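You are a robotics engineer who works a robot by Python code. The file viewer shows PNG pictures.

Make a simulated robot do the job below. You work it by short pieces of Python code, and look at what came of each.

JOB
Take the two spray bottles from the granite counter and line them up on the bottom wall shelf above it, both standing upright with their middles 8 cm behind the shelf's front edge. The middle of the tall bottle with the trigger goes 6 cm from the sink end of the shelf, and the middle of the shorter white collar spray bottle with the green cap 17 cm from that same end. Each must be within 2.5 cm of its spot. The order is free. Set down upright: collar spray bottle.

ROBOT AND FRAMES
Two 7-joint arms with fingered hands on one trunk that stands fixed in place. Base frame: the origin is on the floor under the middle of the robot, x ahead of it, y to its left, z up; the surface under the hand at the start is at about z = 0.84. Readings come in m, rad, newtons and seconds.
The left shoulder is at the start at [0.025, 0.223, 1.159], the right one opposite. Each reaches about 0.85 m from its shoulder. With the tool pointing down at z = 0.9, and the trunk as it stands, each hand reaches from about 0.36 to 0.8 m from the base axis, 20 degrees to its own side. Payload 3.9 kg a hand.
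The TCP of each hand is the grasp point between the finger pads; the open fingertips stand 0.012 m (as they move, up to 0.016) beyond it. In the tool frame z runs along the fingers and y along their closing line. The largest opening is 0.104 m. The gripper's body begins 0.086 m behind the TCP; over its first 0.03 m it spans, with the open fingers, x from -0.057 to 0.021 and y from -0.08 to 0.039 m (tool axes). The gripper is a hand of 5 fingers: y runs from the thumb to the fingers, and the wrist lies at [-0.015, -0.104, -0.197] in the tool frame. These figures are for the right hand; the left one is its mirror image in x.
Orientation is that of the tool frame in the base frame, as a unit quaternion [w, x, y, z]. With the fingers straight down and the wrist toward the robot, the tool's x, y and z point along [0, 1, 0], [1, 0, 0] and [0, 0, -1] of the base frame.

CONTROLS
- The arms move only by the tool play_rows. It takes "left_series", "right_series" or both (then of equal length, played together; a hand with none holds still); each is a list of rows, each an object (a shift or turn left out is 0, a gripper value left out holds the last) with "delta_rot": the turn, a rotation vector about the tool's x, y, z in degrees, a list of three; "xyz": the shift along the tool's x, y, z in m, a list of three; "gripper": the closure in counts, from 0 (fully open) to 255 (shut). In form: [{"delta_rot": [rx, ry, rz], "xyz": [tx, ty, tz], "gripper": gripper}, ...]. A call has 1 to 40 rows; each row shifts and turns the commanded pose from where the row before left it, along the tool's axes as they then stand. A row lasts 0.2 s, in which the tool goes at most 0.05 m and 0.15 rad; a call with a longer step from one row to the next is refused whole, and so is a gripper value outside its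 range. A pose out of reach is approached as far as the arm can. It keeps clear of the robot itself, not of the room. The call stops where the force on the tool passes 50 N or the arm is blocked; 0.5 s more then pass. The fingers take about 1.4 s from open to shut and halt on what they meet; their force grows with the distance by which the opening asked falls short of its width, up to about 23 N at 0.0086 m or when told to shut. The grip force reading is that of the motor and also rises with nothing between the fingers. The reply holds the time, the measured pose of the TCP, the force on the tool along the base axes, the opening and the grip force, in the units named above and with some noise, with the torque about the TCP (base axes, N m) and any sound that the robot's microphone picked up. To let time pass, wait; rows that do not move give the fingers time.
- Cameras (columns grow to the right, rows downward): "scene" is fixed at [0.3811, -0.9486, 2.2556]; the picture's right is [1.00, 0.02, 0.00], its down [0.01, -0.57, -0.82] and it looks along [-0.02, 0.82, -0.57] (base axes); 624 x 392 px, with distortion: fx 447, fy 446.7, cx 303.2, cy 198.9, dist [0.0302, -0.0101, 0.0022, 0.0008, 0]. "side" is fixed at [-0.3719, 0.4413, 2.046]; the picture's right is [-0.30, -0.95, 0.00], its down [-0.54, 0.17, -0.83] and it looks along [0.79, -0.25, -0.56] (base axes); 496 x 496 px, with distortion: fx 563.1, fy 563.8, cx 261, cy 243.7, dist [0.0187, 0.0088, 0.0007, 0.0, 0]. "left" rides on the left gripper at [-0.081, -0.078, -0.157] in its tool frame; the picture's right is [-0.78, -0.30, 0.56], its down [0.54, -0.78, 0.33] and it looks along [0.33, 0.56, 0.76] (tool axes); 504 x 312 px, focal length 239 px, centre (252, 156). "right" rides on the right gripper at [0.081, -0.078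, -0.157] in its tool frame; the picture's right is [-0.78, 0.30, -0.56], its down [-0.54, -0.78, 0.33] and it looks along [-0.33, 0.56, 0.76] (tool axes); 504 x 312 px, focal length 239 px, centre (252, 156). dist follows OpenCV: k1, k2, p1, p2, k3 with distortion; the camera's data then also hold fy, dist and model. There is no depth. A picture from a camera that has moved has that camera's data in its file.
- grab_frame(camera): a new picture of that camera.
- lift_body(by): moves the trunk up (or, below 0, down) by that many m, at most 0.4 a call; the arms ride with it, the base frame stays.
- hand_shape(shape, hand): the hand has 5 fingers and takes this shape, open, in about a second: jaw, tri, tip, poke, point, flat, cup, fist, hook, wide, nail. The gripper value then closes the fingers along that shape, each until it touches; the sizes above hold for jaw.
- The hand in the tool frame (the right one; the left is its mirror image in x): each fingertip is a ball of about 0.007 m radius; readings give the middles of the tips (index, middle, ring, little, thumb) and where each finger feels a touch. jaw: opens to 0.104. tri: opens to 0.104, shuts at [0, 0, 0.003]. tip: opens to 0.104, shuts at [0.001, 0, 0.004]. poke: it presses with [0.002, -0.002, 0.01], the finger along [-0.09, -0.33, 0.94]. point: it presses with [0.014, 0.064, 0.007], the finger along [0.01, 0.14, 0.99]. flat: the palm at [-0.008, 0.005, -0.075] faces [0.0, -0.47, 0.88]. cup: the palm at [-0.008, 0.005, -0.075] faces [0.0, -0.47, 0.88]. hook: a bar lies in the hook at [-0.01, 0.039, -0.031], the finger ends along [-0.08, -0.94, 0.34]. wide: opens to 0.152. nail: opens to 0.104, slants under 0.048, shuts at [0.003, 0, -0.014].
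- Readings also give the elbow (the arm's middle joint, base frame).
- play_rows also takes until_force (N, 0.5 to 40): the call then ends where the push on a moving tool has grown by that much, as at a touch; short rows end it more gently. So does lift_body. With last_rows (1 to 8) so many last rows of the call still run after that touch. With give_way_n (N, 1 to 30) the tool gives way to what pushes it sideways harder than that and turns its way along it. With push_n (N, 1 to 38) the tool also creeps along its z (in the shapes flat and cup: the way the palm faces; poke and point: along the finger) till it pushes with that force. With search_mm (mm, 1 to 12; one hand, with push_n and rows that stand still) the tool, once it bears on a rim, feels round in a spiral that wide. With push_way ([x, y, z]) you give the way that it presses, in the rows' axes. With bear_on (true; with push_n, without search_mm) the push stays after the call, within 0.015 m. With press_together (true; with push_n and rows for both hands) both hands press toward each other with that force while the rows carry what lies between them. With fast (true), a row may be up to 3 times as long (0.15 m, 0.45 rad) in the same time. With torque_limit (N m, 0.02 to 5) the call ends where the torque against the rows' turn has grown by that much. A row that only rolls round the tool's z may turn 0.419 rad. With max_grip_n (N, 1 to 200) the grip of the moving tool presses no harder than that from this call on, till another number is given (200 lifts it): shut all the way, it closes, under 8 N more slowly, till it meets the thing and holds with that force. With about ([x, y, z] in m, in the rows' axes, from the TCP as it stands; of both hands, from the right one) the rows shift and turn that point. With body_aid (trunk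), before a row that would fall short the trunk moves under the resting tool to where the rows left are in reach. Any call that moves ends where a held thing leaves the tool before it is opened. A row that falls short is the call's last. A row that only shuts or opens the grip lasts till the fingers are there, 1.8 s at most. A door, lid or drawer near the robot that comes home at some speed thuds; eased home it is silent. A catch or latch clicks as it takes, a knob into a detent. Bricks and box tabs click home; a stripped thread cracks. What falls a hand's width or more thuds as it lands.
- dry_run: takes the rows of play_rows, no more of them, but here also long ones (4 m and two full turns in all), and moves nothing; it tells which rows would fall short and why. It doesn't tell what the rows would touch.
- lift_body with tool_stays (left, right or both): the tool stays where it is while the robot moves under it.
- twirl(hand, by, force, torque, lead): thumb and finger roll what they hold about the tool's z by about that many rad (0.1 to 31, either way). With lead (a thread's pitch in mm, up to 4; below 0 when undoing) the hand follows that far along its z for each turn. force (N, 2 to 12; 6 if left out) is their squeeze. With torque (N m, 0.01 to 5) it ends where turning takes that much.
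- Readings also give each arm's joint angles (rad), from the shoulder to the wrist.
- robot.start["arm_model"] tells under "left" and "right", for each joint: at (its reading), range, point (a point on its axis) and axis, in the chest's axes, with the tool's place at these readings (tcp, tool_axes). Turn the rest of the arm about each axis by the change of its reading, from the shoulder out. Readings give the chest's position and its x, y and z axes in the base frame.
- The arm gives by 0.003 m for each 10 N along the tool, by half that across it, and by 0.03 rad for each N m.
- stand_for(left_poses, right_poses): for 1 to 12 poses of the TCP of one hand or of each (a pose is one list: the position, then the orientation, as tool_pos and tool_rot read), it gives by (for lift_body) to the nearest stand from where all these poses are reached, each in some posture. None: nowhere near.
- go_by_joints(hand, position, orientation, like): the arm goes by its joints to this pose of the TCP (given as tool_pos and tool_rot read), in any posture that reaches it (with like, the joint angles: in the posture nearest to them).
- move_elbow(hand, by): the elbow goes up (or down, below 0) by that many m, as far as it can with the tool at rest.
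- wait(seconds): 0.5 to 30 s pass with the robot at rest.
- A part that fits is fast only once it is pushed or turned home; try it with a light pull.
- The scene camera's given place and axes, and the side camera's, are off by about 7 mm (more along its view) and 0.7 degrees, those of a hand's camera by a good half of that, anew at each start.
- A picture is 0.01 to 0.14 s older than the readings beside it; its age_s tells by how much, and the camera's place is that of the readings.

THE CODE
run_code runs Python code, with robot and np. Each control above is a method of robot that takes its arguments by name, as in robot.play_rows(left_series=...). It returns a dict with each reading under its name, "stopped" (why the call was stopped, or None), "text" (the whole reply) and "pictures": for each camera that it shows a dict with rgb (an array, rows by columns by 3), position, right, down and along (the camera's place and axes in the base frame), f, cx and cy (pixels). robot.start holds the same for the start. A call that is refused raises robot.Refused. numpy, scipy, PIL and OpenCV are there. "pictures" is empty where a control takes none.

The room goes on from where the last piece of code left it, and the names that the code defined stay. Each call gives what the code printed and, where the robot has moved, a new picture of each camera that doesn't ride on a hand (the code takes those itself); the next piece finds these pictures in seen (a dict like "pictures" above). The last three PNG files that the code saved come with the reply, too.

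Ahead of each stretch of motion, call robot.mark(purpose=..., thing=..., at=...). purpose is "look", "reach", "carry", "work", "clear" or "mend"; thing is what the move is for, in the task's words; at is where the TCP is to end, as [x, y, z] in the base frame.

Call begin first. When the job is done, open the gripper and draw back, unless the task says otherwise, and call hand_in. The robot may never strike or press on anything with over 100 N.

Request:
begin()

```text
The code runs in /workdir/runs/start0.
clock: 0.0
left_tool_pos: [0.4753, 0.2229, 1.3861]
left_tool_rot: [0.0, 0.707, 0.707, 0.0]
left_ft_force: [0.9, 0.4, -0.7]
left_wrist_torque: [-0.02, 0.05, -0.02]
left_finger_gap: 0.1035
left_gripper_force: 0.1
left_shape: jaw
left_fingertips: [[-0.0058, 0.0585, 0.0033], [0.0111, 0.0592, 0.0037], [0.0283, 0.0601, -0.0003], [0.0431, 0.0566, -0.0188], [0.0005, -0.0587, 0.0019]]
left_joint angles: [2.26, 0.536, -1.084, 1.171, 1.365, -2.011, 0.59]
left_elbow: [0.251, 0.3772, 1.3378]
right_tool_pos: [0.4659, -0.1094, 1.3851]
right_tool_rot: [-0.001, 0.708, 0.706, -0.001]
right_ft_force: [0.4, -0.3, -0.6]
right_wrist_torque: [-0.05, 0.02, -0.01]
right_finger_gap: 0.1035
right_gripper_force: 0.0
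right_shape: jaw
right_fingertips: [[0.0064, 0.0577, 0.0031], [-0.0107, 0.059, 0.0036], [-0.029, 0.0588, 0.0005], [-0.0433, 0.0569, -0.0187], [-0.0004, -0.0593, 0.002]]
right_joint angles: [2.515, 0.372, -1.552, 1.154, -1.401, 1.763, -2.339]
right_elbow: [0.2225, -0.3209, 1.4029]
trunk travel left (down, up): [-0.275, 0.116]
chest position: [-0.0139, 0.0007, 1.1605]
chest axes: [[0.9987, 0.0, -0.0515], [0.0, 1.0, -0.0005], [0.0515, 0.0005, 0.9987]]
at 0 s; pictures: scene, side
```

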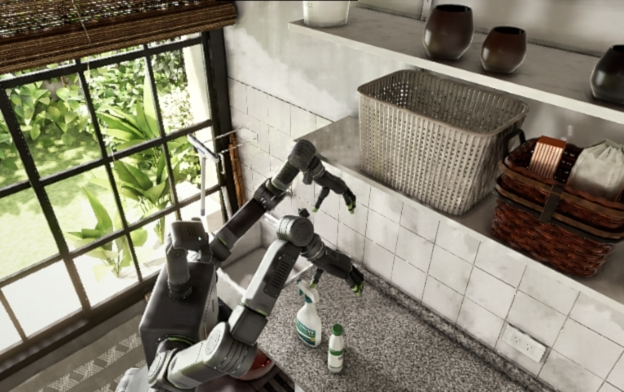

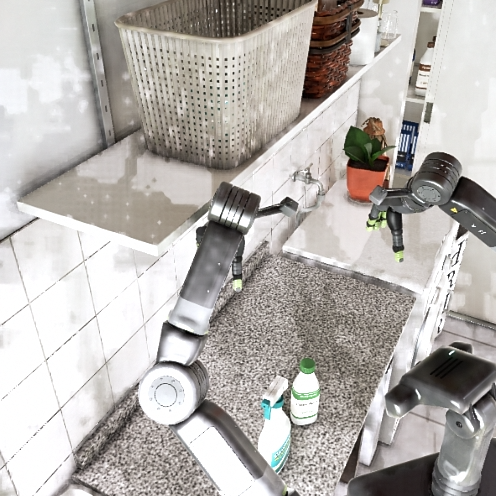

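```python
import numpy as np, cv2
from PIL import Image
print(robot.start.keys())
print(robot.start['arm_model'])
for k,v in robot.start['pictures'].items():
    print(k,{a:b for a,b in v.items() if a!='rgb'})
P0={}
for c in ['scene','side','left','right']:
    r=robot.grab_frame(camera=c)
    P0[c]=r['pictures'][c]
    print(c,{a:b for a,b in P0[c].items() if a!='rgb'})
def sv(p,name,s=2,box=None):
    im=Image.fromarray(np.asarray(p['rgb']).astype(np.uint8))
    if box: im=im.crop(box)
    im=im.resize((im.width*s,im.height*s),Image.LANCZOS); im.save(name)
sv(P0['scene'],'scene0.png',3); sv(P0['side'],'side0.png',3)
a=np.vstack([P0['left']['rgb'],P0['right']['rgb']])
sv({'rgb':a},'hands0.png',2)
```

```text
dict_keys(['stopped', 'text', 'clock', 'left_tool_pos', 'left_tool_rot', 'left_ft_force', 'left_wrist_torque', 'left_finger_gap', 'left_gripper_force', 'left_shape', 'left_fingertips', 'left_joint angles', 'left_elbow', 'right_tool_pos', 'right_tool_rot', 'right_ft_force', 'right_wrist_torque', 'right_finger_gap', 'right_gripper_force', 'right_shape', 'right_fingertips', 'right_joint angles', 'right_elbow', 'trunk travel left (down, up)', 'chest position', 'chest axes', 'pictures', 'arm_model'])
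{'left': {'at': [2.2595, 0.53564, -1.08455, 1.17146, 1.36432, -2.0101, 0.58975], 'range': [[-1.15192, 2.96706], [-0.40143, 2.56563], [-2.56563, 2.56563], [0.03491, 2.51327], [-2.86234, 2.86234], [-2.00713, 2.00713], [-3.00197, 3.00197]], 'point': [[0.0386, 0.153, 0.0006], [0.0386, 0.2225, 0.0007], [0.1038, 0.2726, 0.0545], [0.2569, 0.3744, 0.193], [0.2982, 0.3411, 0.2764], [0.3608, 0.2378, 0.4428], [0.3961, 0.2378, 0.4006]], 'axis': [[0.0, -1.0, -0.0005], [-0.6365, -0.0004, 0.7713], [-0.6632, -0.5102, -0.5476], [0.7467, -0.4016, -0.5303], [-0.3045, 0.5024, -0.8092], [-0.4258, -0.8318, -0.3562], [-0.6417, 0.0, 0.7669]], 'slides': [False, False, False, False, False, False, False], 'tcp': [0.4751, 0.2227, 0.2511], 'tool_axes': [[-0.001, 1.0, -0.0009], [0.9987, 0.001, 0.0509], [0.0509, -0.0008, -0.9987]]}, 'right': {'at': [2.51467, 0.37158, -1.55195, 1.15366, -1.4015, 1.76243, -2.33944], 'range': [[-1.15192, 2.96706], [-0.40143, 2.56563], [-2.56563, 2.56563], [0.03491, 2.51327], [-2.86234, 2.86234], [-2.00713, 2.00713], [-3.00197, 3.00197]], 'point': [[0.0386, -0.1541, 0.0005], [0.0386, -0.2236, 0.0005], [0.0922, -0.2593, 0.0747], [0.2213, -0.3241, 0.2539], [0.2686, -0.2701, 0.3219], [0.3511, -0.1253, 0.4423], [0.3865, -0.1252, 0.4001]], 'axis': [[0.0, -1.0, -0.0005], [0.8105, 0.0003, -0.5857], [0.5457, -0.3635, 0.755], [-0.8144, -0.0179, 0.58], [0.4015, 0.7043, 0.5855], [-0.5502, 0.6966, -0.4605], [0.6423, 0.0006, -0.7665]], 'slides': [False, False, False, False, False, False, False], 'tcp': [0.4656, -0.1101, 0.2507], 'tool_axes': [[0.0011, 1.0, 0.0016], [0.9987, -0.0011, 0.0517], [0.0517, 0.0016, -0.9987]]}}
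scene {'position': array([ 0.3811, -0.9486,  2.2556]), 'right': array([0.9997, 0.0239, 0.    ]), 'down': array([ 0.0137, -0.5741, -0.8187]), 'along': array([-0.0196,  0.8185, -0.5742]), 'f': 447.0, 'cx': 303.2, 'cy': 198.9, 'fy': 446.7, 'dist': array([ 0.0302, -0.0101,  0.0022,  0.0008,  0.    ]), 'model': 'radial', 'age_s': 0.073}
right {'position': array([ 0.3886, -0.0273,  1.5439]), 'right': array([ 0.2952, -0.7765,  0.5568]), 'down': array([-0.7773, -0.534 , -0.3327]), 'along': array([ 0.5557, -0.3345, -0.7611]), 'f': 239.3, 'cx': 252.0, 'cy': 156.0, 'age_s': 0.043}
left {'position': array([0.3979, 0.1428, 1.5426]), 'right': array([-0.2967, -0.7775, -0.5545]), 'down': array([-0.7781,  0.5334, -0.3318]), 'along': array([ 0.5537,  0.333 , -0.7633]), 'f': 239.3, 'cx': 252.0, 'cy': 156.0, 'age_s': 0.049}
side {'position': array([-0.3719,  0.4413,  2.046 ]), 'right': array([-0.3044, -0.9525,  0.    ]), 'down': array([-0.5367,  0.1715, -0.8262]), 'along': array([ 0.7869, -0.2515, -0.5634]), 'f': 563.1, 'cx': 261.0, 'cy': 243.7, 'fy': 563.8, 'dist': array([0.0187, 0.0088, 0.0007, 0.    , 0.    ]), 'model': 'radial', 'age_s': 0.065}
scene {'position': array([ 0.3811, -0.9486,  2.2556]), 'right': array([0.9997, 0.0239, 0.    ]), 'down': array([ 0.0137, -0.5741, -0.8187]), 'along': array([-0.0196,  0.8185, -0.5742]), 'f': 447.0, 'cx': 303.2, 'cy': 198.9, 'fy': 446.7, 'dist': array([ 0.0302, -0.0101,  0.0022,  0.0008,  0.    ]), 'model': 'radial', 'age_s': 0.073}
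side {'position': array([-0.3719,  0.4413,  2.046 ]), 'right': array([-0.3044, -0.9525,  0.    ]), 'down': array([-0.5367,  0.1715, -0.8262]), 'along': array([ 0.7869, -0.2515, -0.5634]), 'f': 563.1, 'cx': 261.0, 'cy': 243.7, 'fy': 563.8, 'dist': array([0.0187, 0.0088, 0.0007, 0.    , 0.    ]), 'model': 'radial', 'age_s': 0.065}
left {'position': array([0.3979, 0.1428, 1.5426]), 'right': array([-0.2967, -0.7775, -0.5545]), 'down': array([-0.7781,  0.5334, -0.3318]), 'along': array([ 0.5537,  0.333 , -0.7633]), 'f': 239.3, 'cx': 252.0, 'cy': 156.0, 'age_s': 0.049}
right {'position': array([ 0.3886, -0.0273,  1.5439]), 'right': array([ 0.2952, -0.7765,  0.5568]), 'down': array([-0.7773, -0.534 , -0.3327]), 'along': array([ 0.5557, -0.3345, -0.7611]), 'f': 239.3, 'cx': 252.0, 'cy': 156.0, 'age_s': 0.043}
at 0 s; pictures: scene0.png, side0.png, hands0.png
```

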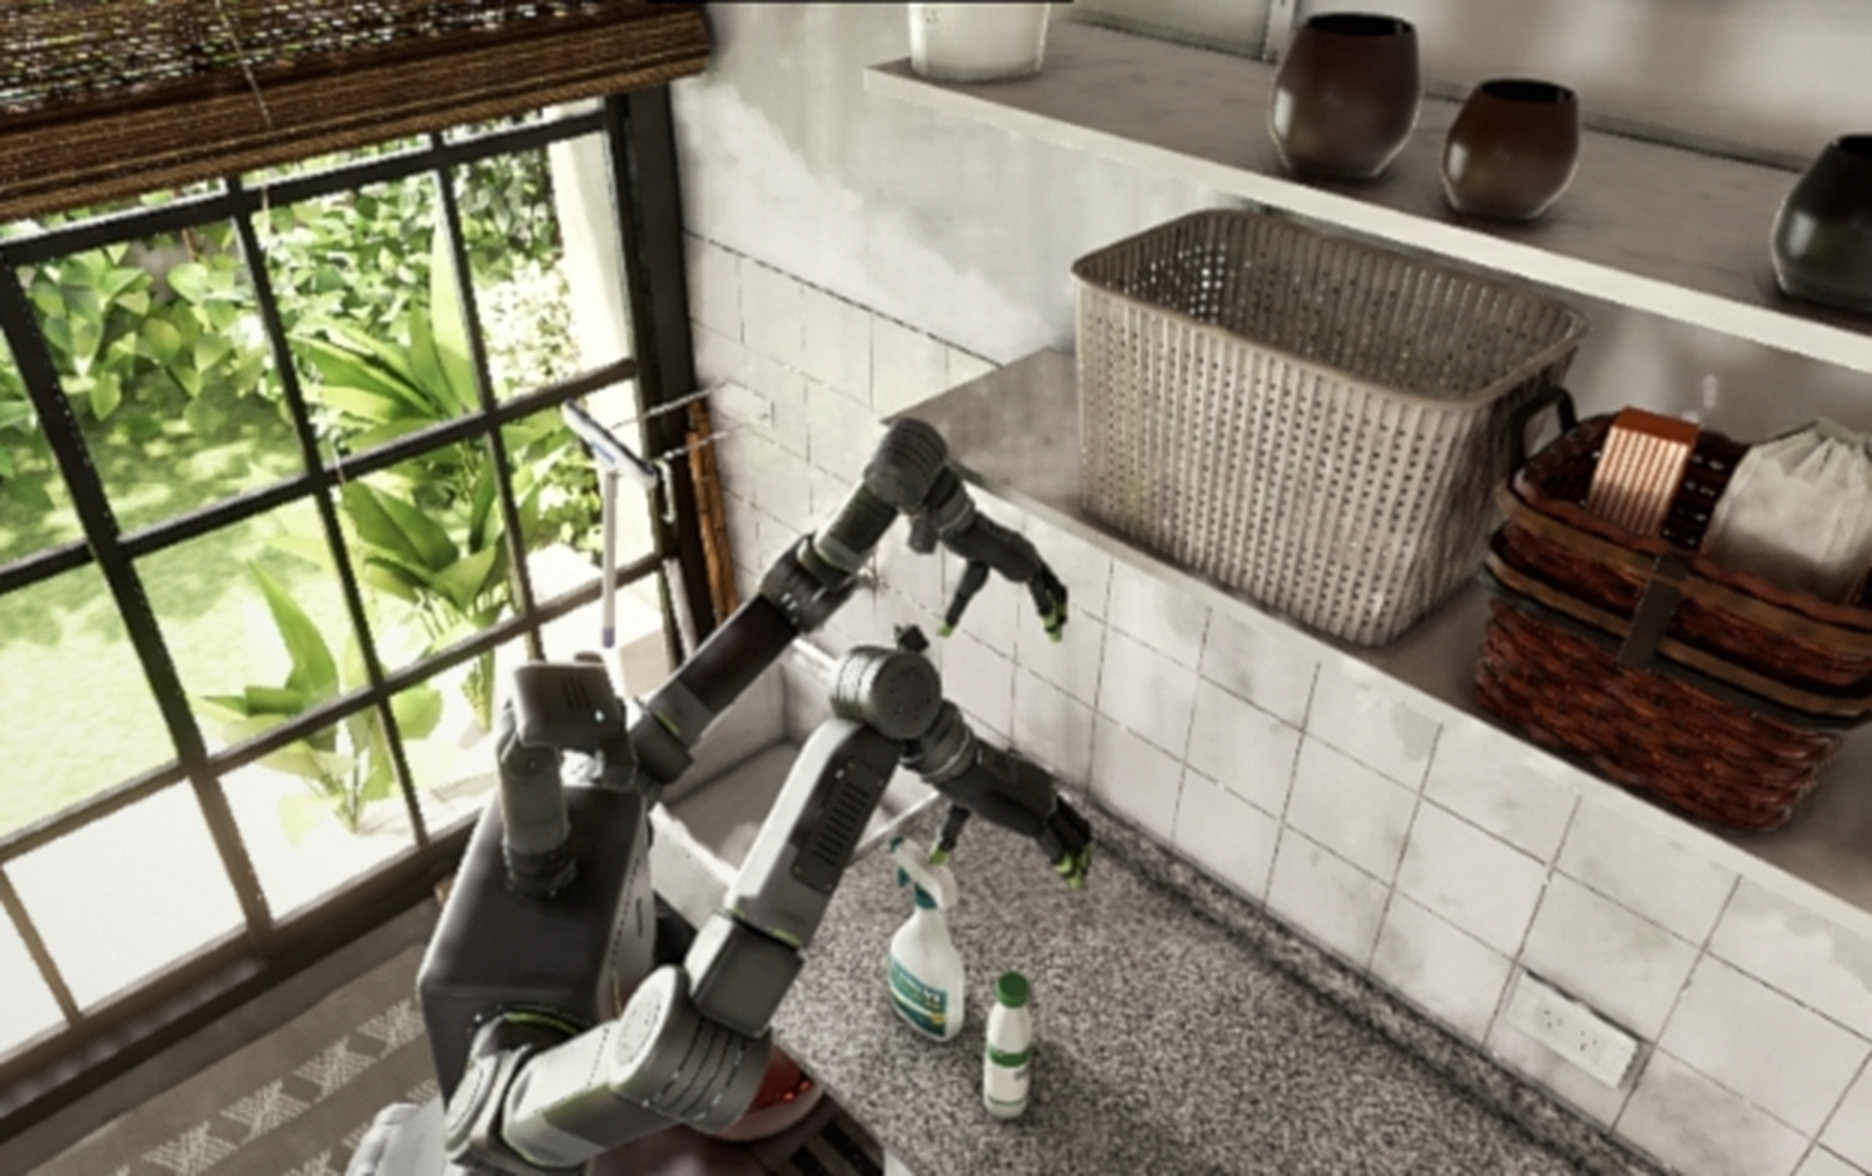

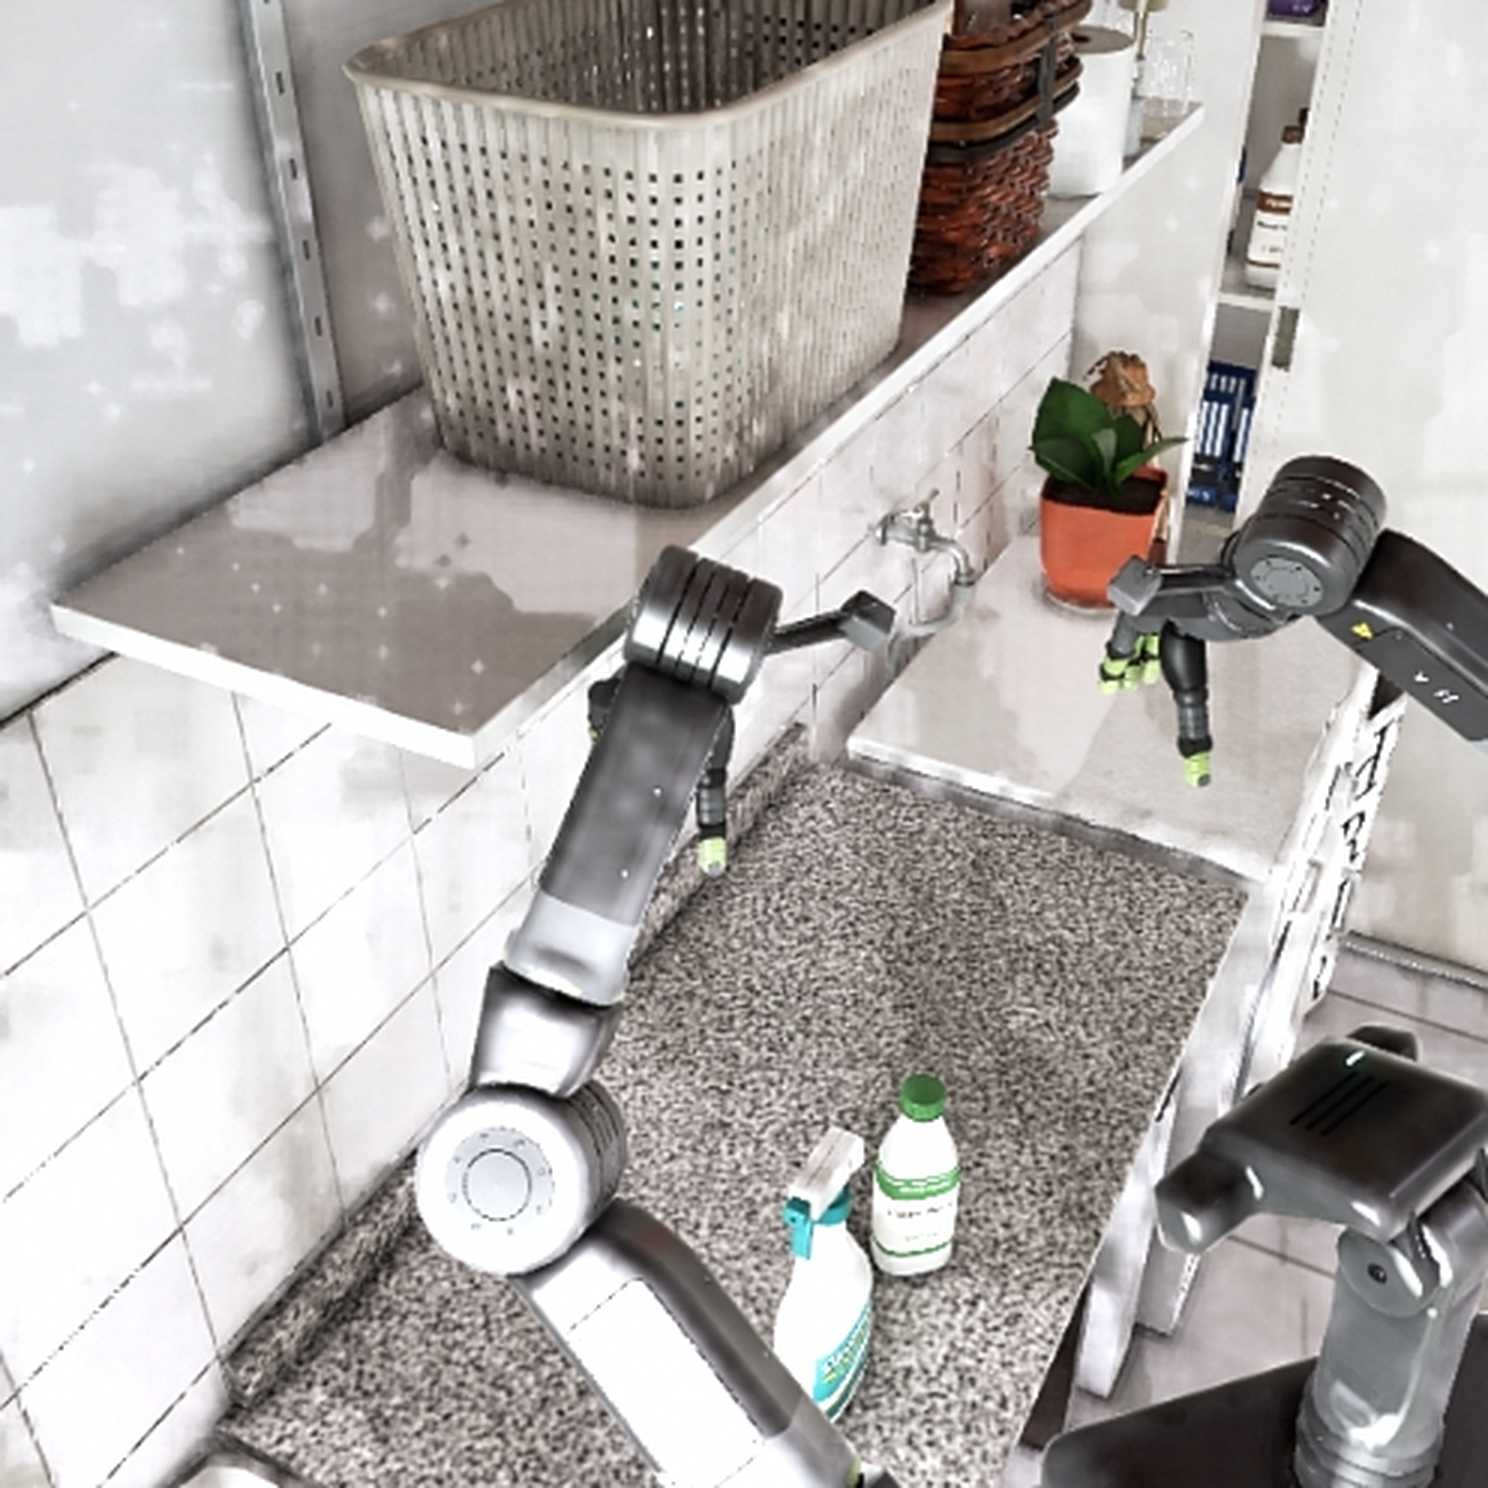

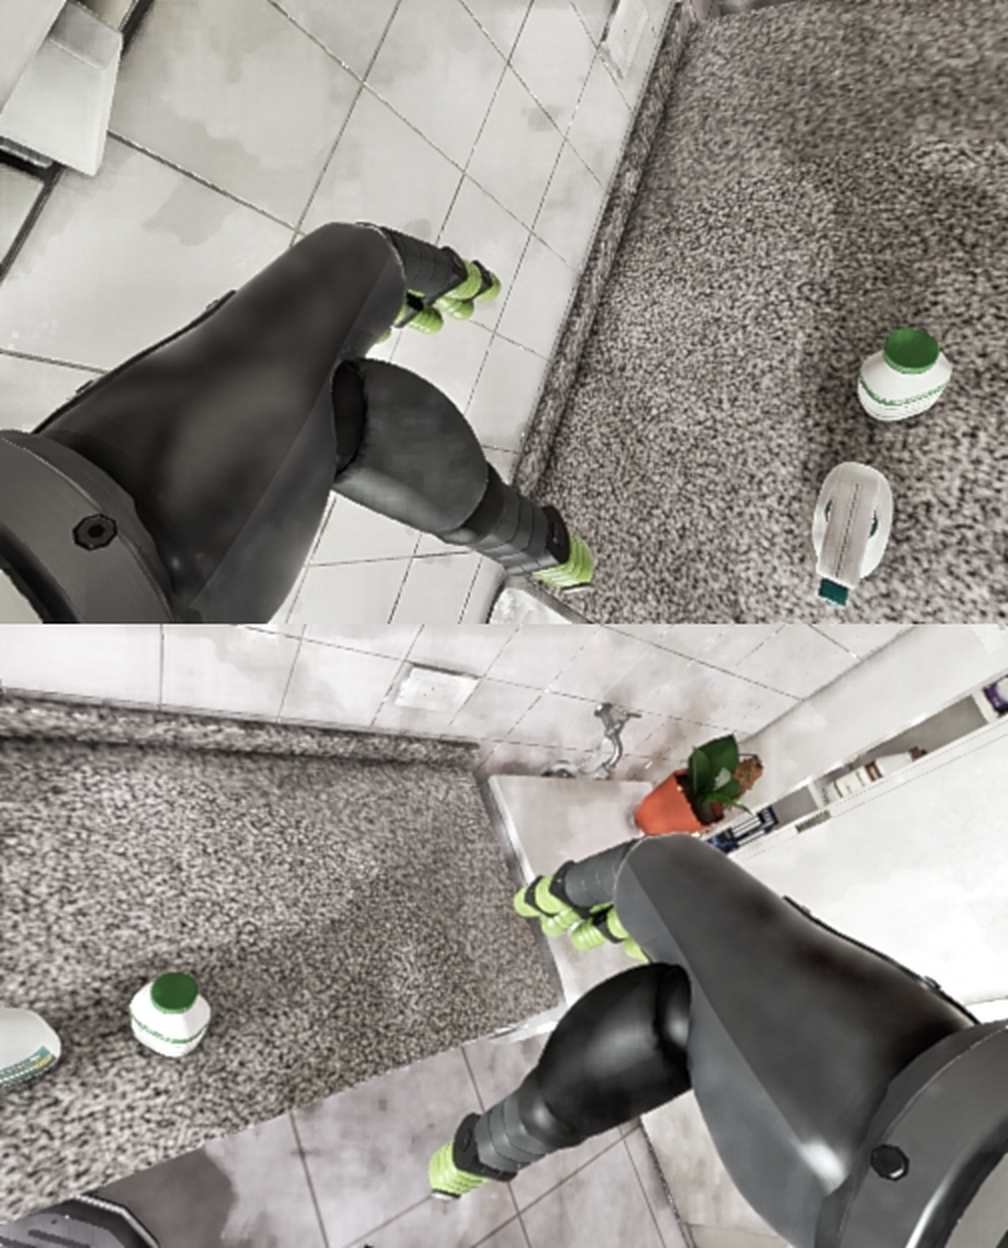

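```python
from PIL import ImageDraw
def K(p):
    return np.array([[p['f'],0,p['cx']],[0,p.get('fy',p['f']),p['cy']],[0,0,1.]])
def D(p): return np.array(p.get('dist',np.zeros(5)),float)
def Rc(p): return np.array([p['right'],p['down'],p['along']]).T
def ray(p,uv):
    x=cv2.undistortPoints(np.array([[uv]],float),K(p),D(p))[0,0]
    d=Rc(p)@np.array([x[0],x[1],1]); return np.array(p['position']),d/np.linalg.norm(d)
def proj(p,X):
    X=np.atleast_2d(np.array(X,float)); Xc=(X-p['position'])@Rc(p)
    return cv2.projectPoints(Xc,np.zeros(3),np.zeros(3),K(p),D(p))[0][:,0]
def onz(p,uv,z):
    o,d=ray(p,uv); return o+d*(z-o[2])/d[2]
def tri(obs):
    A=np.zeros((3,3));b=np.zeros(3)
    for p,uv in obs:
        o,d=ray(p,uv);M=np.eye(3)-np.outer(d,d);A+=M;b+=M@o
    X=np.linalg.solve(A,b)
    return X,[np.round(proj(p,X)[0]-uv,1) for p,uv in obs]
def zoom(p,box,s,name=None,step=10,pts=None):
    im=Image.fromarray(np.asarray(p['rgb']).astype(np.uint8)).crop(box)
    im=im.resize((im.width*s,im.height*s),Image.BICUBIC); d=ImageDraw.Draw(im)
    for x in range((box[0]//step+1)*step,box[2],step):
        X=(x-box[0]+.5)*s; d.line([X,0,X,8],fill=(255,0,0)); d.text((X+2,8),str(x),fill=(255,0,0))
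        for y in range((box[1]//step+1)*step,box[3],step):
            Y=(y-box[1]+.5)*s; d.ellipse([X-1,Y-1,X+1,Y+1],fill=(255,0,0))
    for y in range((box[1]//step+1)*step,box[3],step):
        Y=(y-box[1]+.5)*s; d.line([0,Y,8,Y],fill=(255,0,0)); d.text((10,Y-5),str(y),fill=(255,0,0))
    if pts is not None:
        for u,v in pts:
            X=(u-box[0]+.5)*s;Y=(v-box[1]+.5)*s
            d.ellipse([X-2.5,Y-2.5,X+2.5,Y+2.5],outline=(0,0,255),fill=(0,200,255))
    if name: im.save(name)
    return im
# average several frames for lower noise
def avg(c,n=6):
    ps=[robot.grab_frame(camera=c)['pictures'][c] for _ in range(n)]
    p=dict(ps[-1]); p['rgb']=np.mean([q['rgb'].astype(float) for q in ps],0).round().astype(np.uint8); return p
for c in P0: P0[c]=avg(c)
zoom(P0['scene'],(270,90,400,200),10,'a.png')
zoom(P0['scene'],(270,270,370,385),10,'b.png')
zoom(P0['side'],(0,120,250,280),6,'c.png')
```

```text
at 0 s; pictures: a.png, b.png, c.png
```

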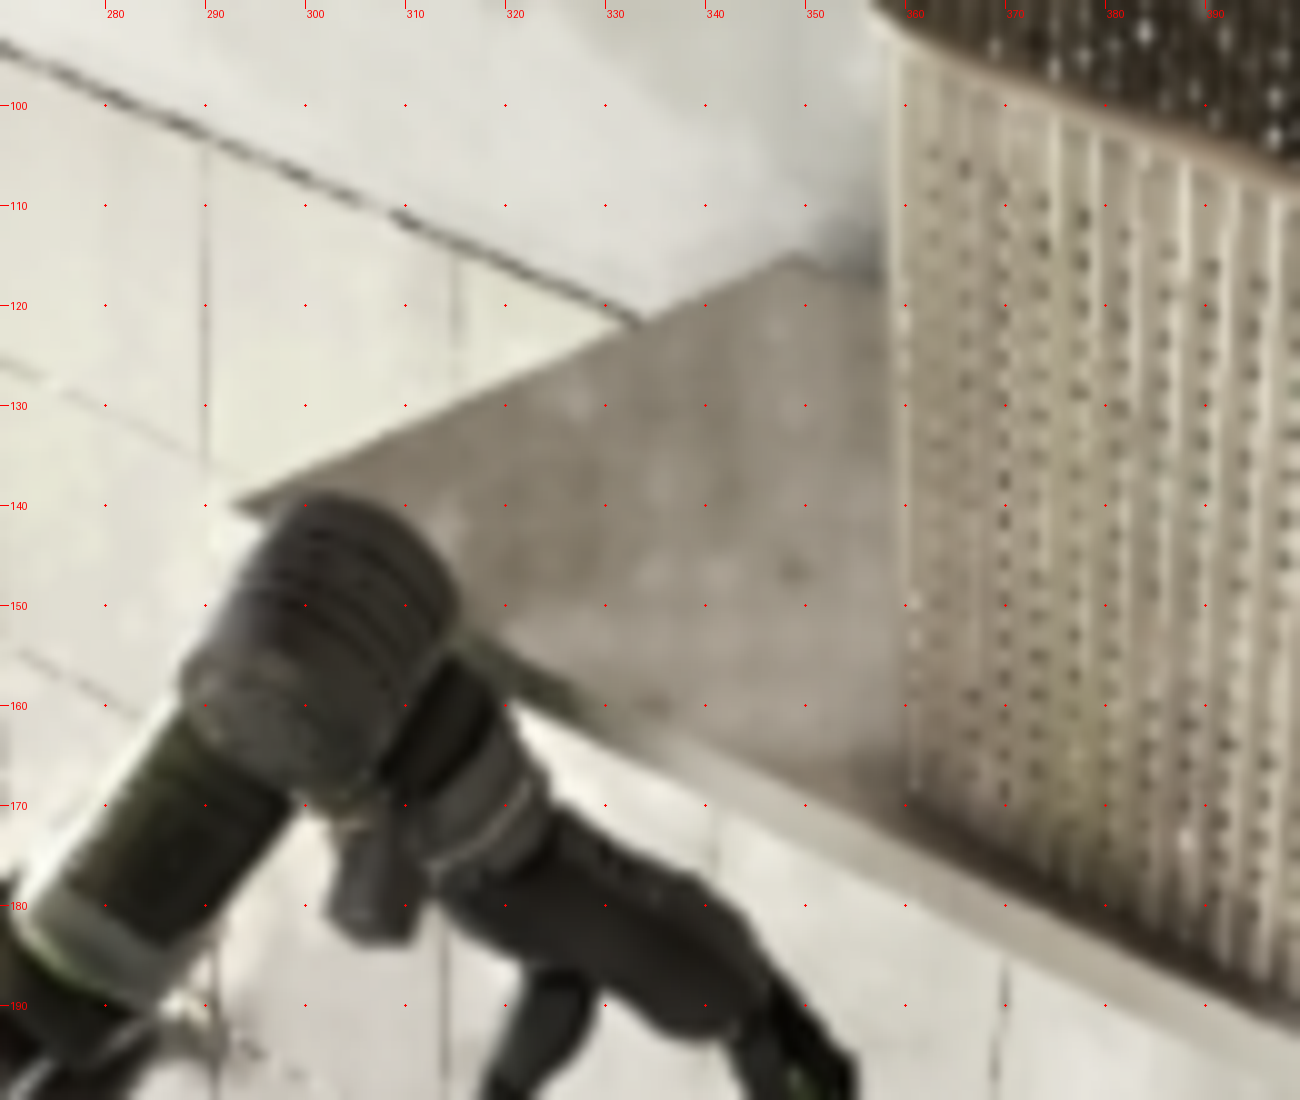

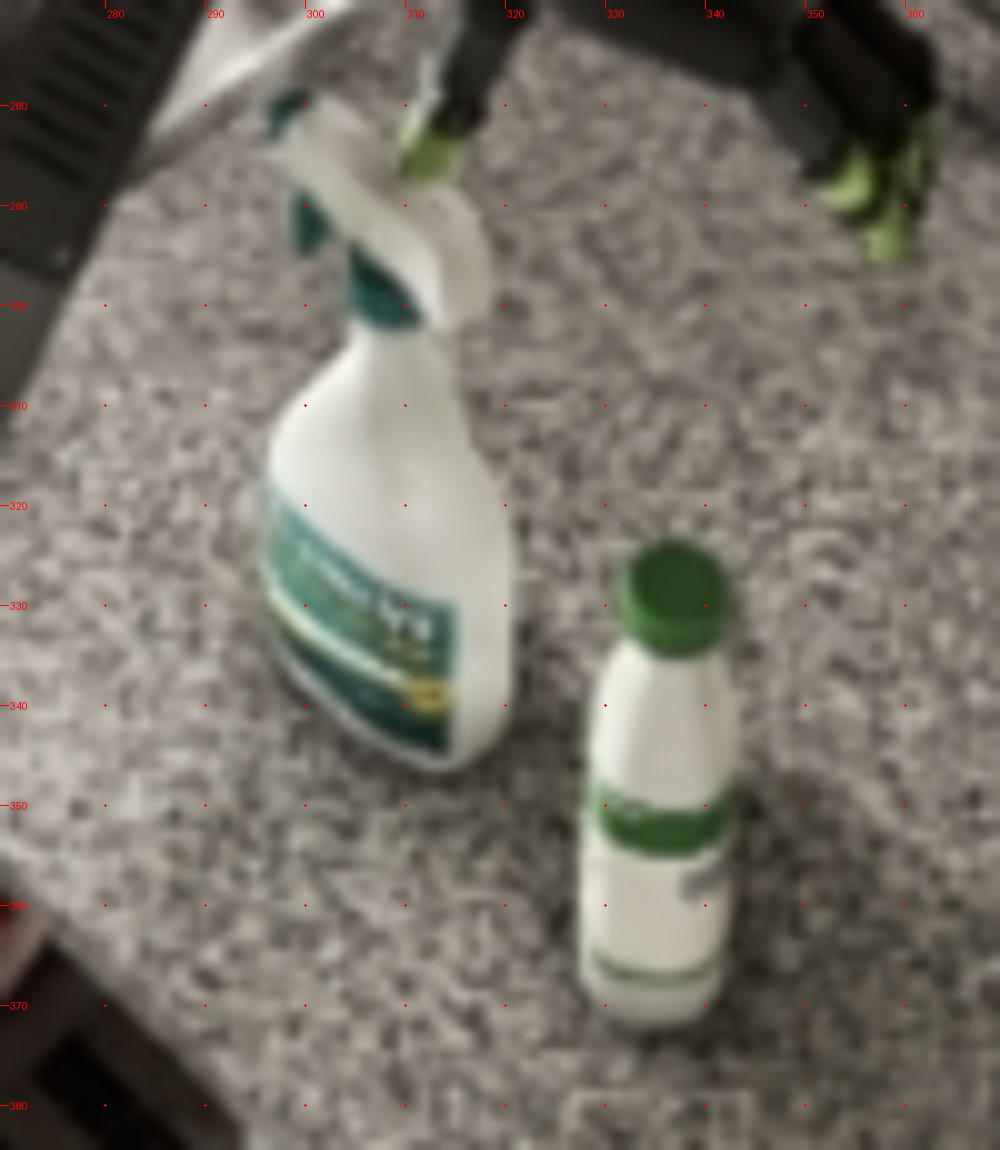

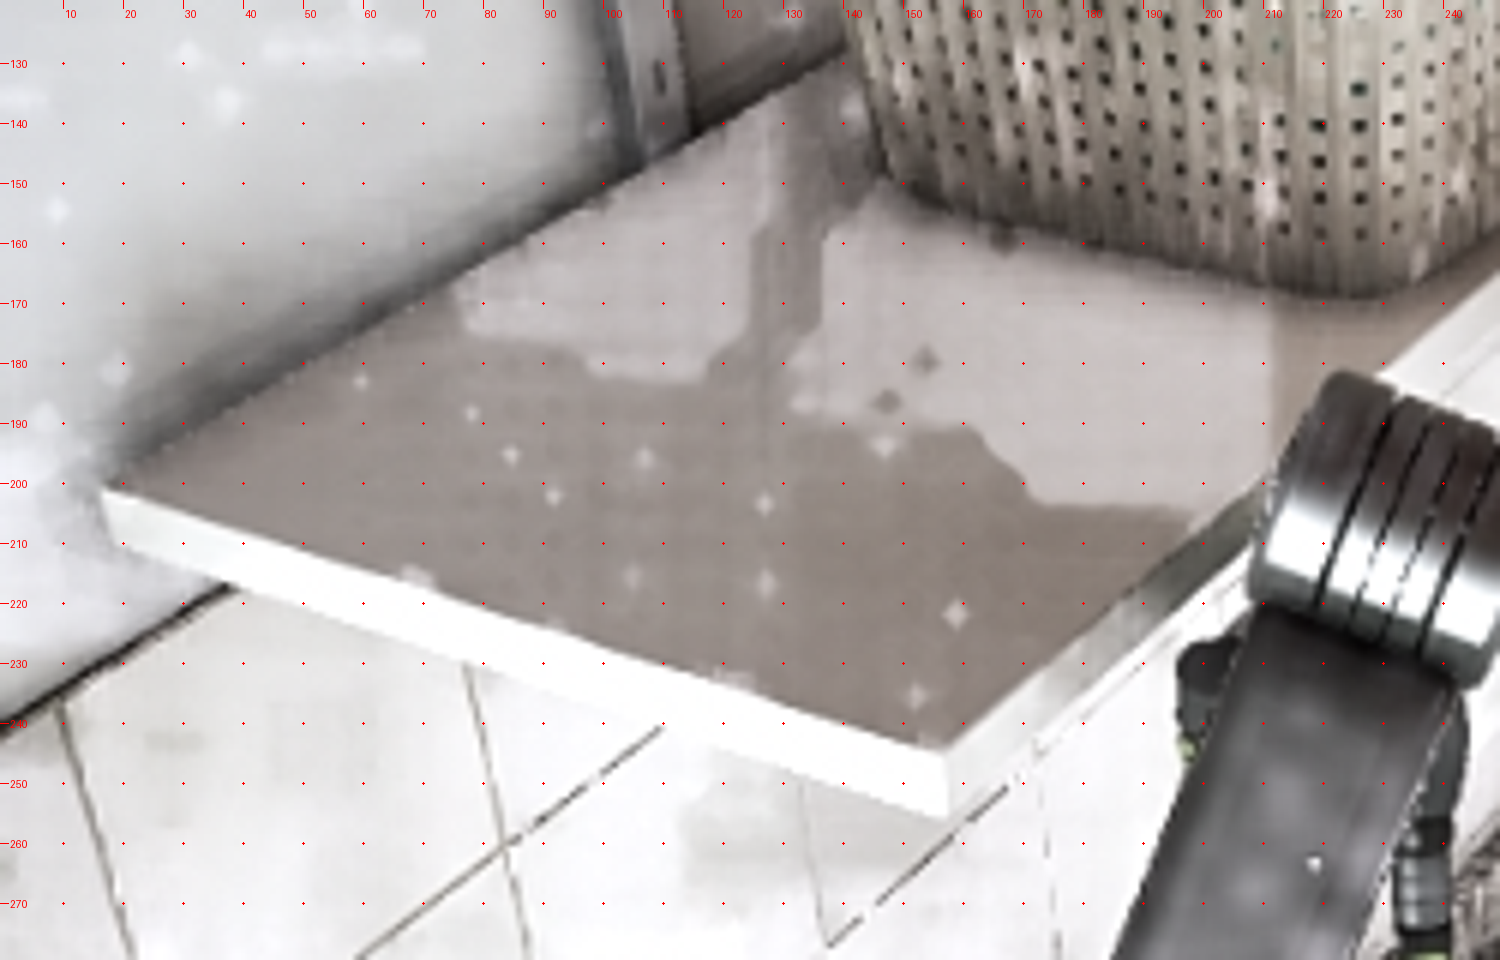

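```python
S,Sd,L0,R0=P0['scene'],P0['side'],P0['left'],P0['right']
print('front corner',tri([(S,(292.3,140.0)),(Sd,(157,245))]))
print('back corner',tri([(S,(349,114.7)),(Sd,(16.3,200.7))]))
zoom(Sd,(240,340,340,490),8,'a.png')
zoom(L0,(390,150,490,312),8,'b.png')
zoom(R0,(0,160,120,240),10,'c.png')
```

```text
front corner (array([0.31807372, 0.37556109, 1.57312551]), [array([ 1.4, -2.3]), array([3.4, 4.9])])
back corner (array([0.51542507, 0.57565188, 1.57476791]), [array([ 0.9, -2.1]), array([2.8, 4.2])])
at 0 s; pictures: a.png, b.png, c.png
```

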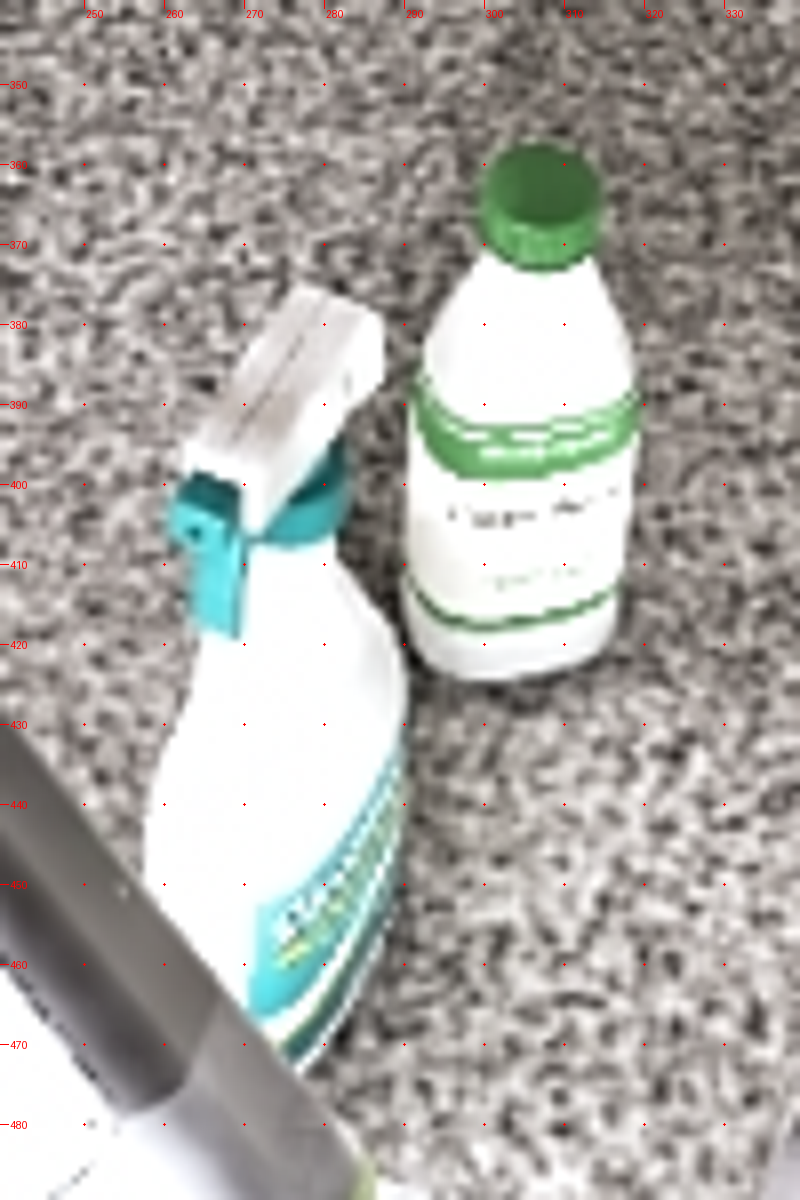

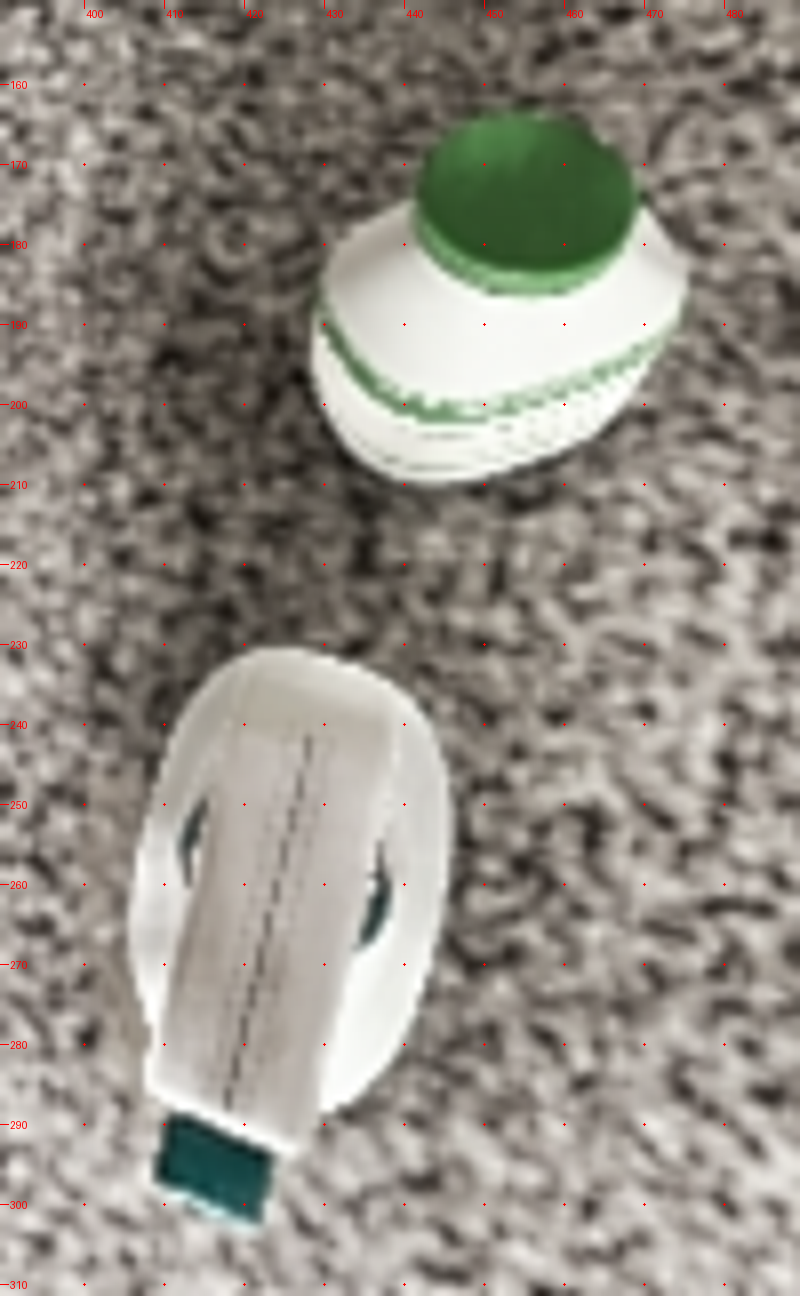

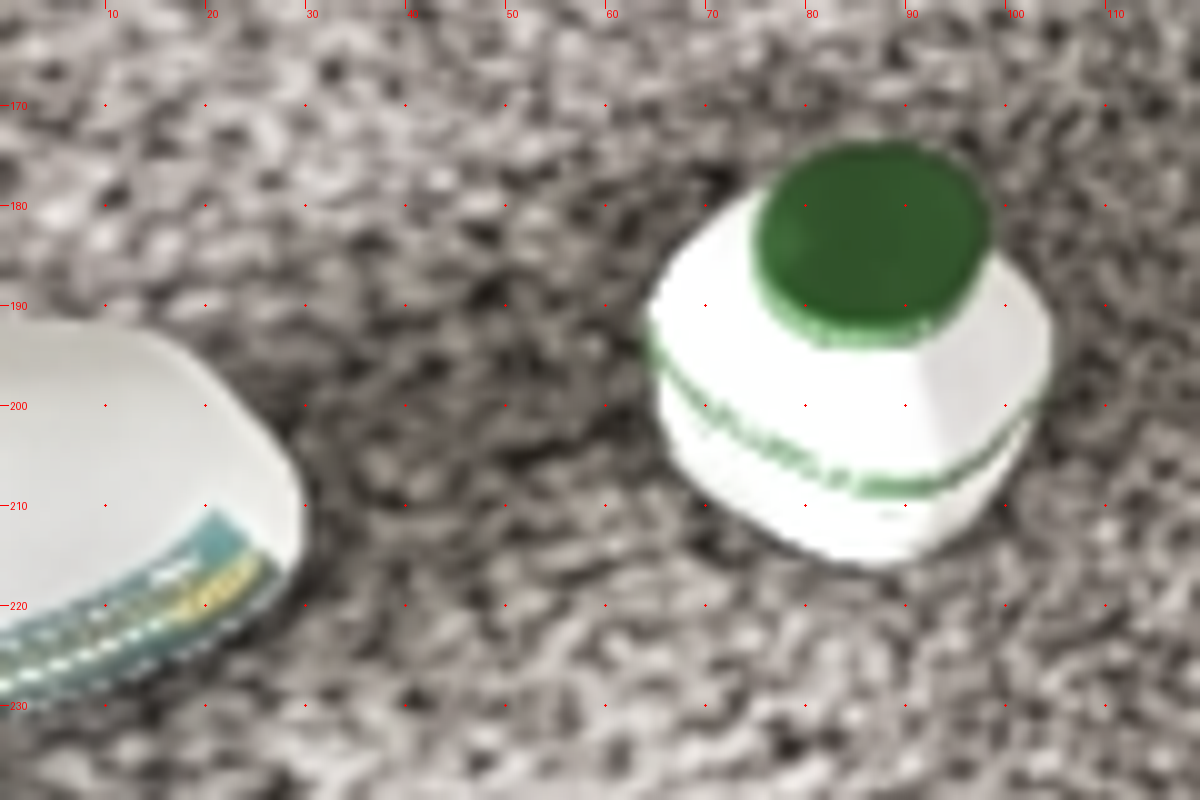

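```python
from scipy.spatial.transform import Rotation as Rot
def Rq(q): return Rot.from_quat([q[1],q[2],q[3],q[0]]).as_matrix()
def Qr(R):
    q=Rot.from_matrix(R).as_quat(); return [q[3],q[0],q[1],q[2]]
st=robot.start
tips={h:np.array(st[h+'_tool_pos'])+np.array(st[h+'_fingertips'])@Rq(st[h+'_tool_rot']).T for h in ['left','right']}
print('cap',tri([(S,(337,327.8)),(Sd,(307.2,362.6)),(L0,(455.3,173.3)),(R0,(86.7,182.7))]))
print('cap LR',tri([(L0,(455.3,173.3)),(R0,(86.7,182.7))]))
allt=np.vstack([tips['left'],tips['right']])
for n,p in [('S',S),('Sd',Sd),('L',L0),('R',R0)]: print(n,np.round(proj(p,allt),1).tolist())
a=zoom(S,(300,185,370,225),12,pts=proj(S,allt)); b=zoom(S,(300,265,370,305),12,pts=proj(S,allt))
Image.fromarray(np.vstack([np.array(a),np.array(b)])).save('a.png')
a=zoom(Sd,(185,230,255,300),10,pts=proj(Sd,allt)); b=zoom(Sd,(350,200,420,270),10,pts=proj(Sd,allt))
Image.fromarray(np.hstack([np.array(a),np.array(b)])).save('b.png')
a=zoom(L0,(170,110,320,312),5,pts=proj(L0,tips['left'])); b=zoom(R0,(190,110,340,312),5,pts=proj(R0,tips['right']))
Image.fromarray(np.hstack([np.array(a),np.array(b)])).save('c.png')
```

```text
cap (array([0.49003835, 0.03484073, 1.05350963]), [array([ 6. , -2.3]), array([6.3, 2.4]), array([-1.3,  3. ]), array([-5.2,  3.2])])
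cap LR (array([0.49487372, 0.03125992, 1.05828316]), [array([-1. , -1.3]), array([-1.1,  1.2])])
S [[358.8, 213.5], [358.6, 210.5], [358.6, 206.5], [357.6, 199.3], [322.7, 211.5], [364.4, 286.2], [365.5, 291.1], [366.1, 295.6], [366.5, 294.5], [320.4, 286.8]]
Sd [[230.4, 255.2], [222.2, 256.7], [213.7, 256.3], [206.4, 251.0], [243.6, 290.1], [375.0, 232.0], [381.9, 230.6], [389.7, 228.0], [397.2, 219.9], [405.3, 261.4]]
L [[241.8, 141.9], [228.3, 151.3], [212.2, 158.7], [187.7, 163.8], [281.7, 278.6], [778.9, -224.7], [831.7, -263.8], [914.0, -327.0], [1093.7, -494.9], [1844.8, -344.1]]
R [[-213.8, -217.6], [-260.6, -252.9], [-323.9, -309.0], [-468.3, -451.8], [-985.3, -304.7], [261.1, 144.8], [274.7, 153.7], [290.6, 162.9], [315.2, 166.1], [221.8, 280.9]]
at 0 s; pictures: a.png, b.png, c.png
```

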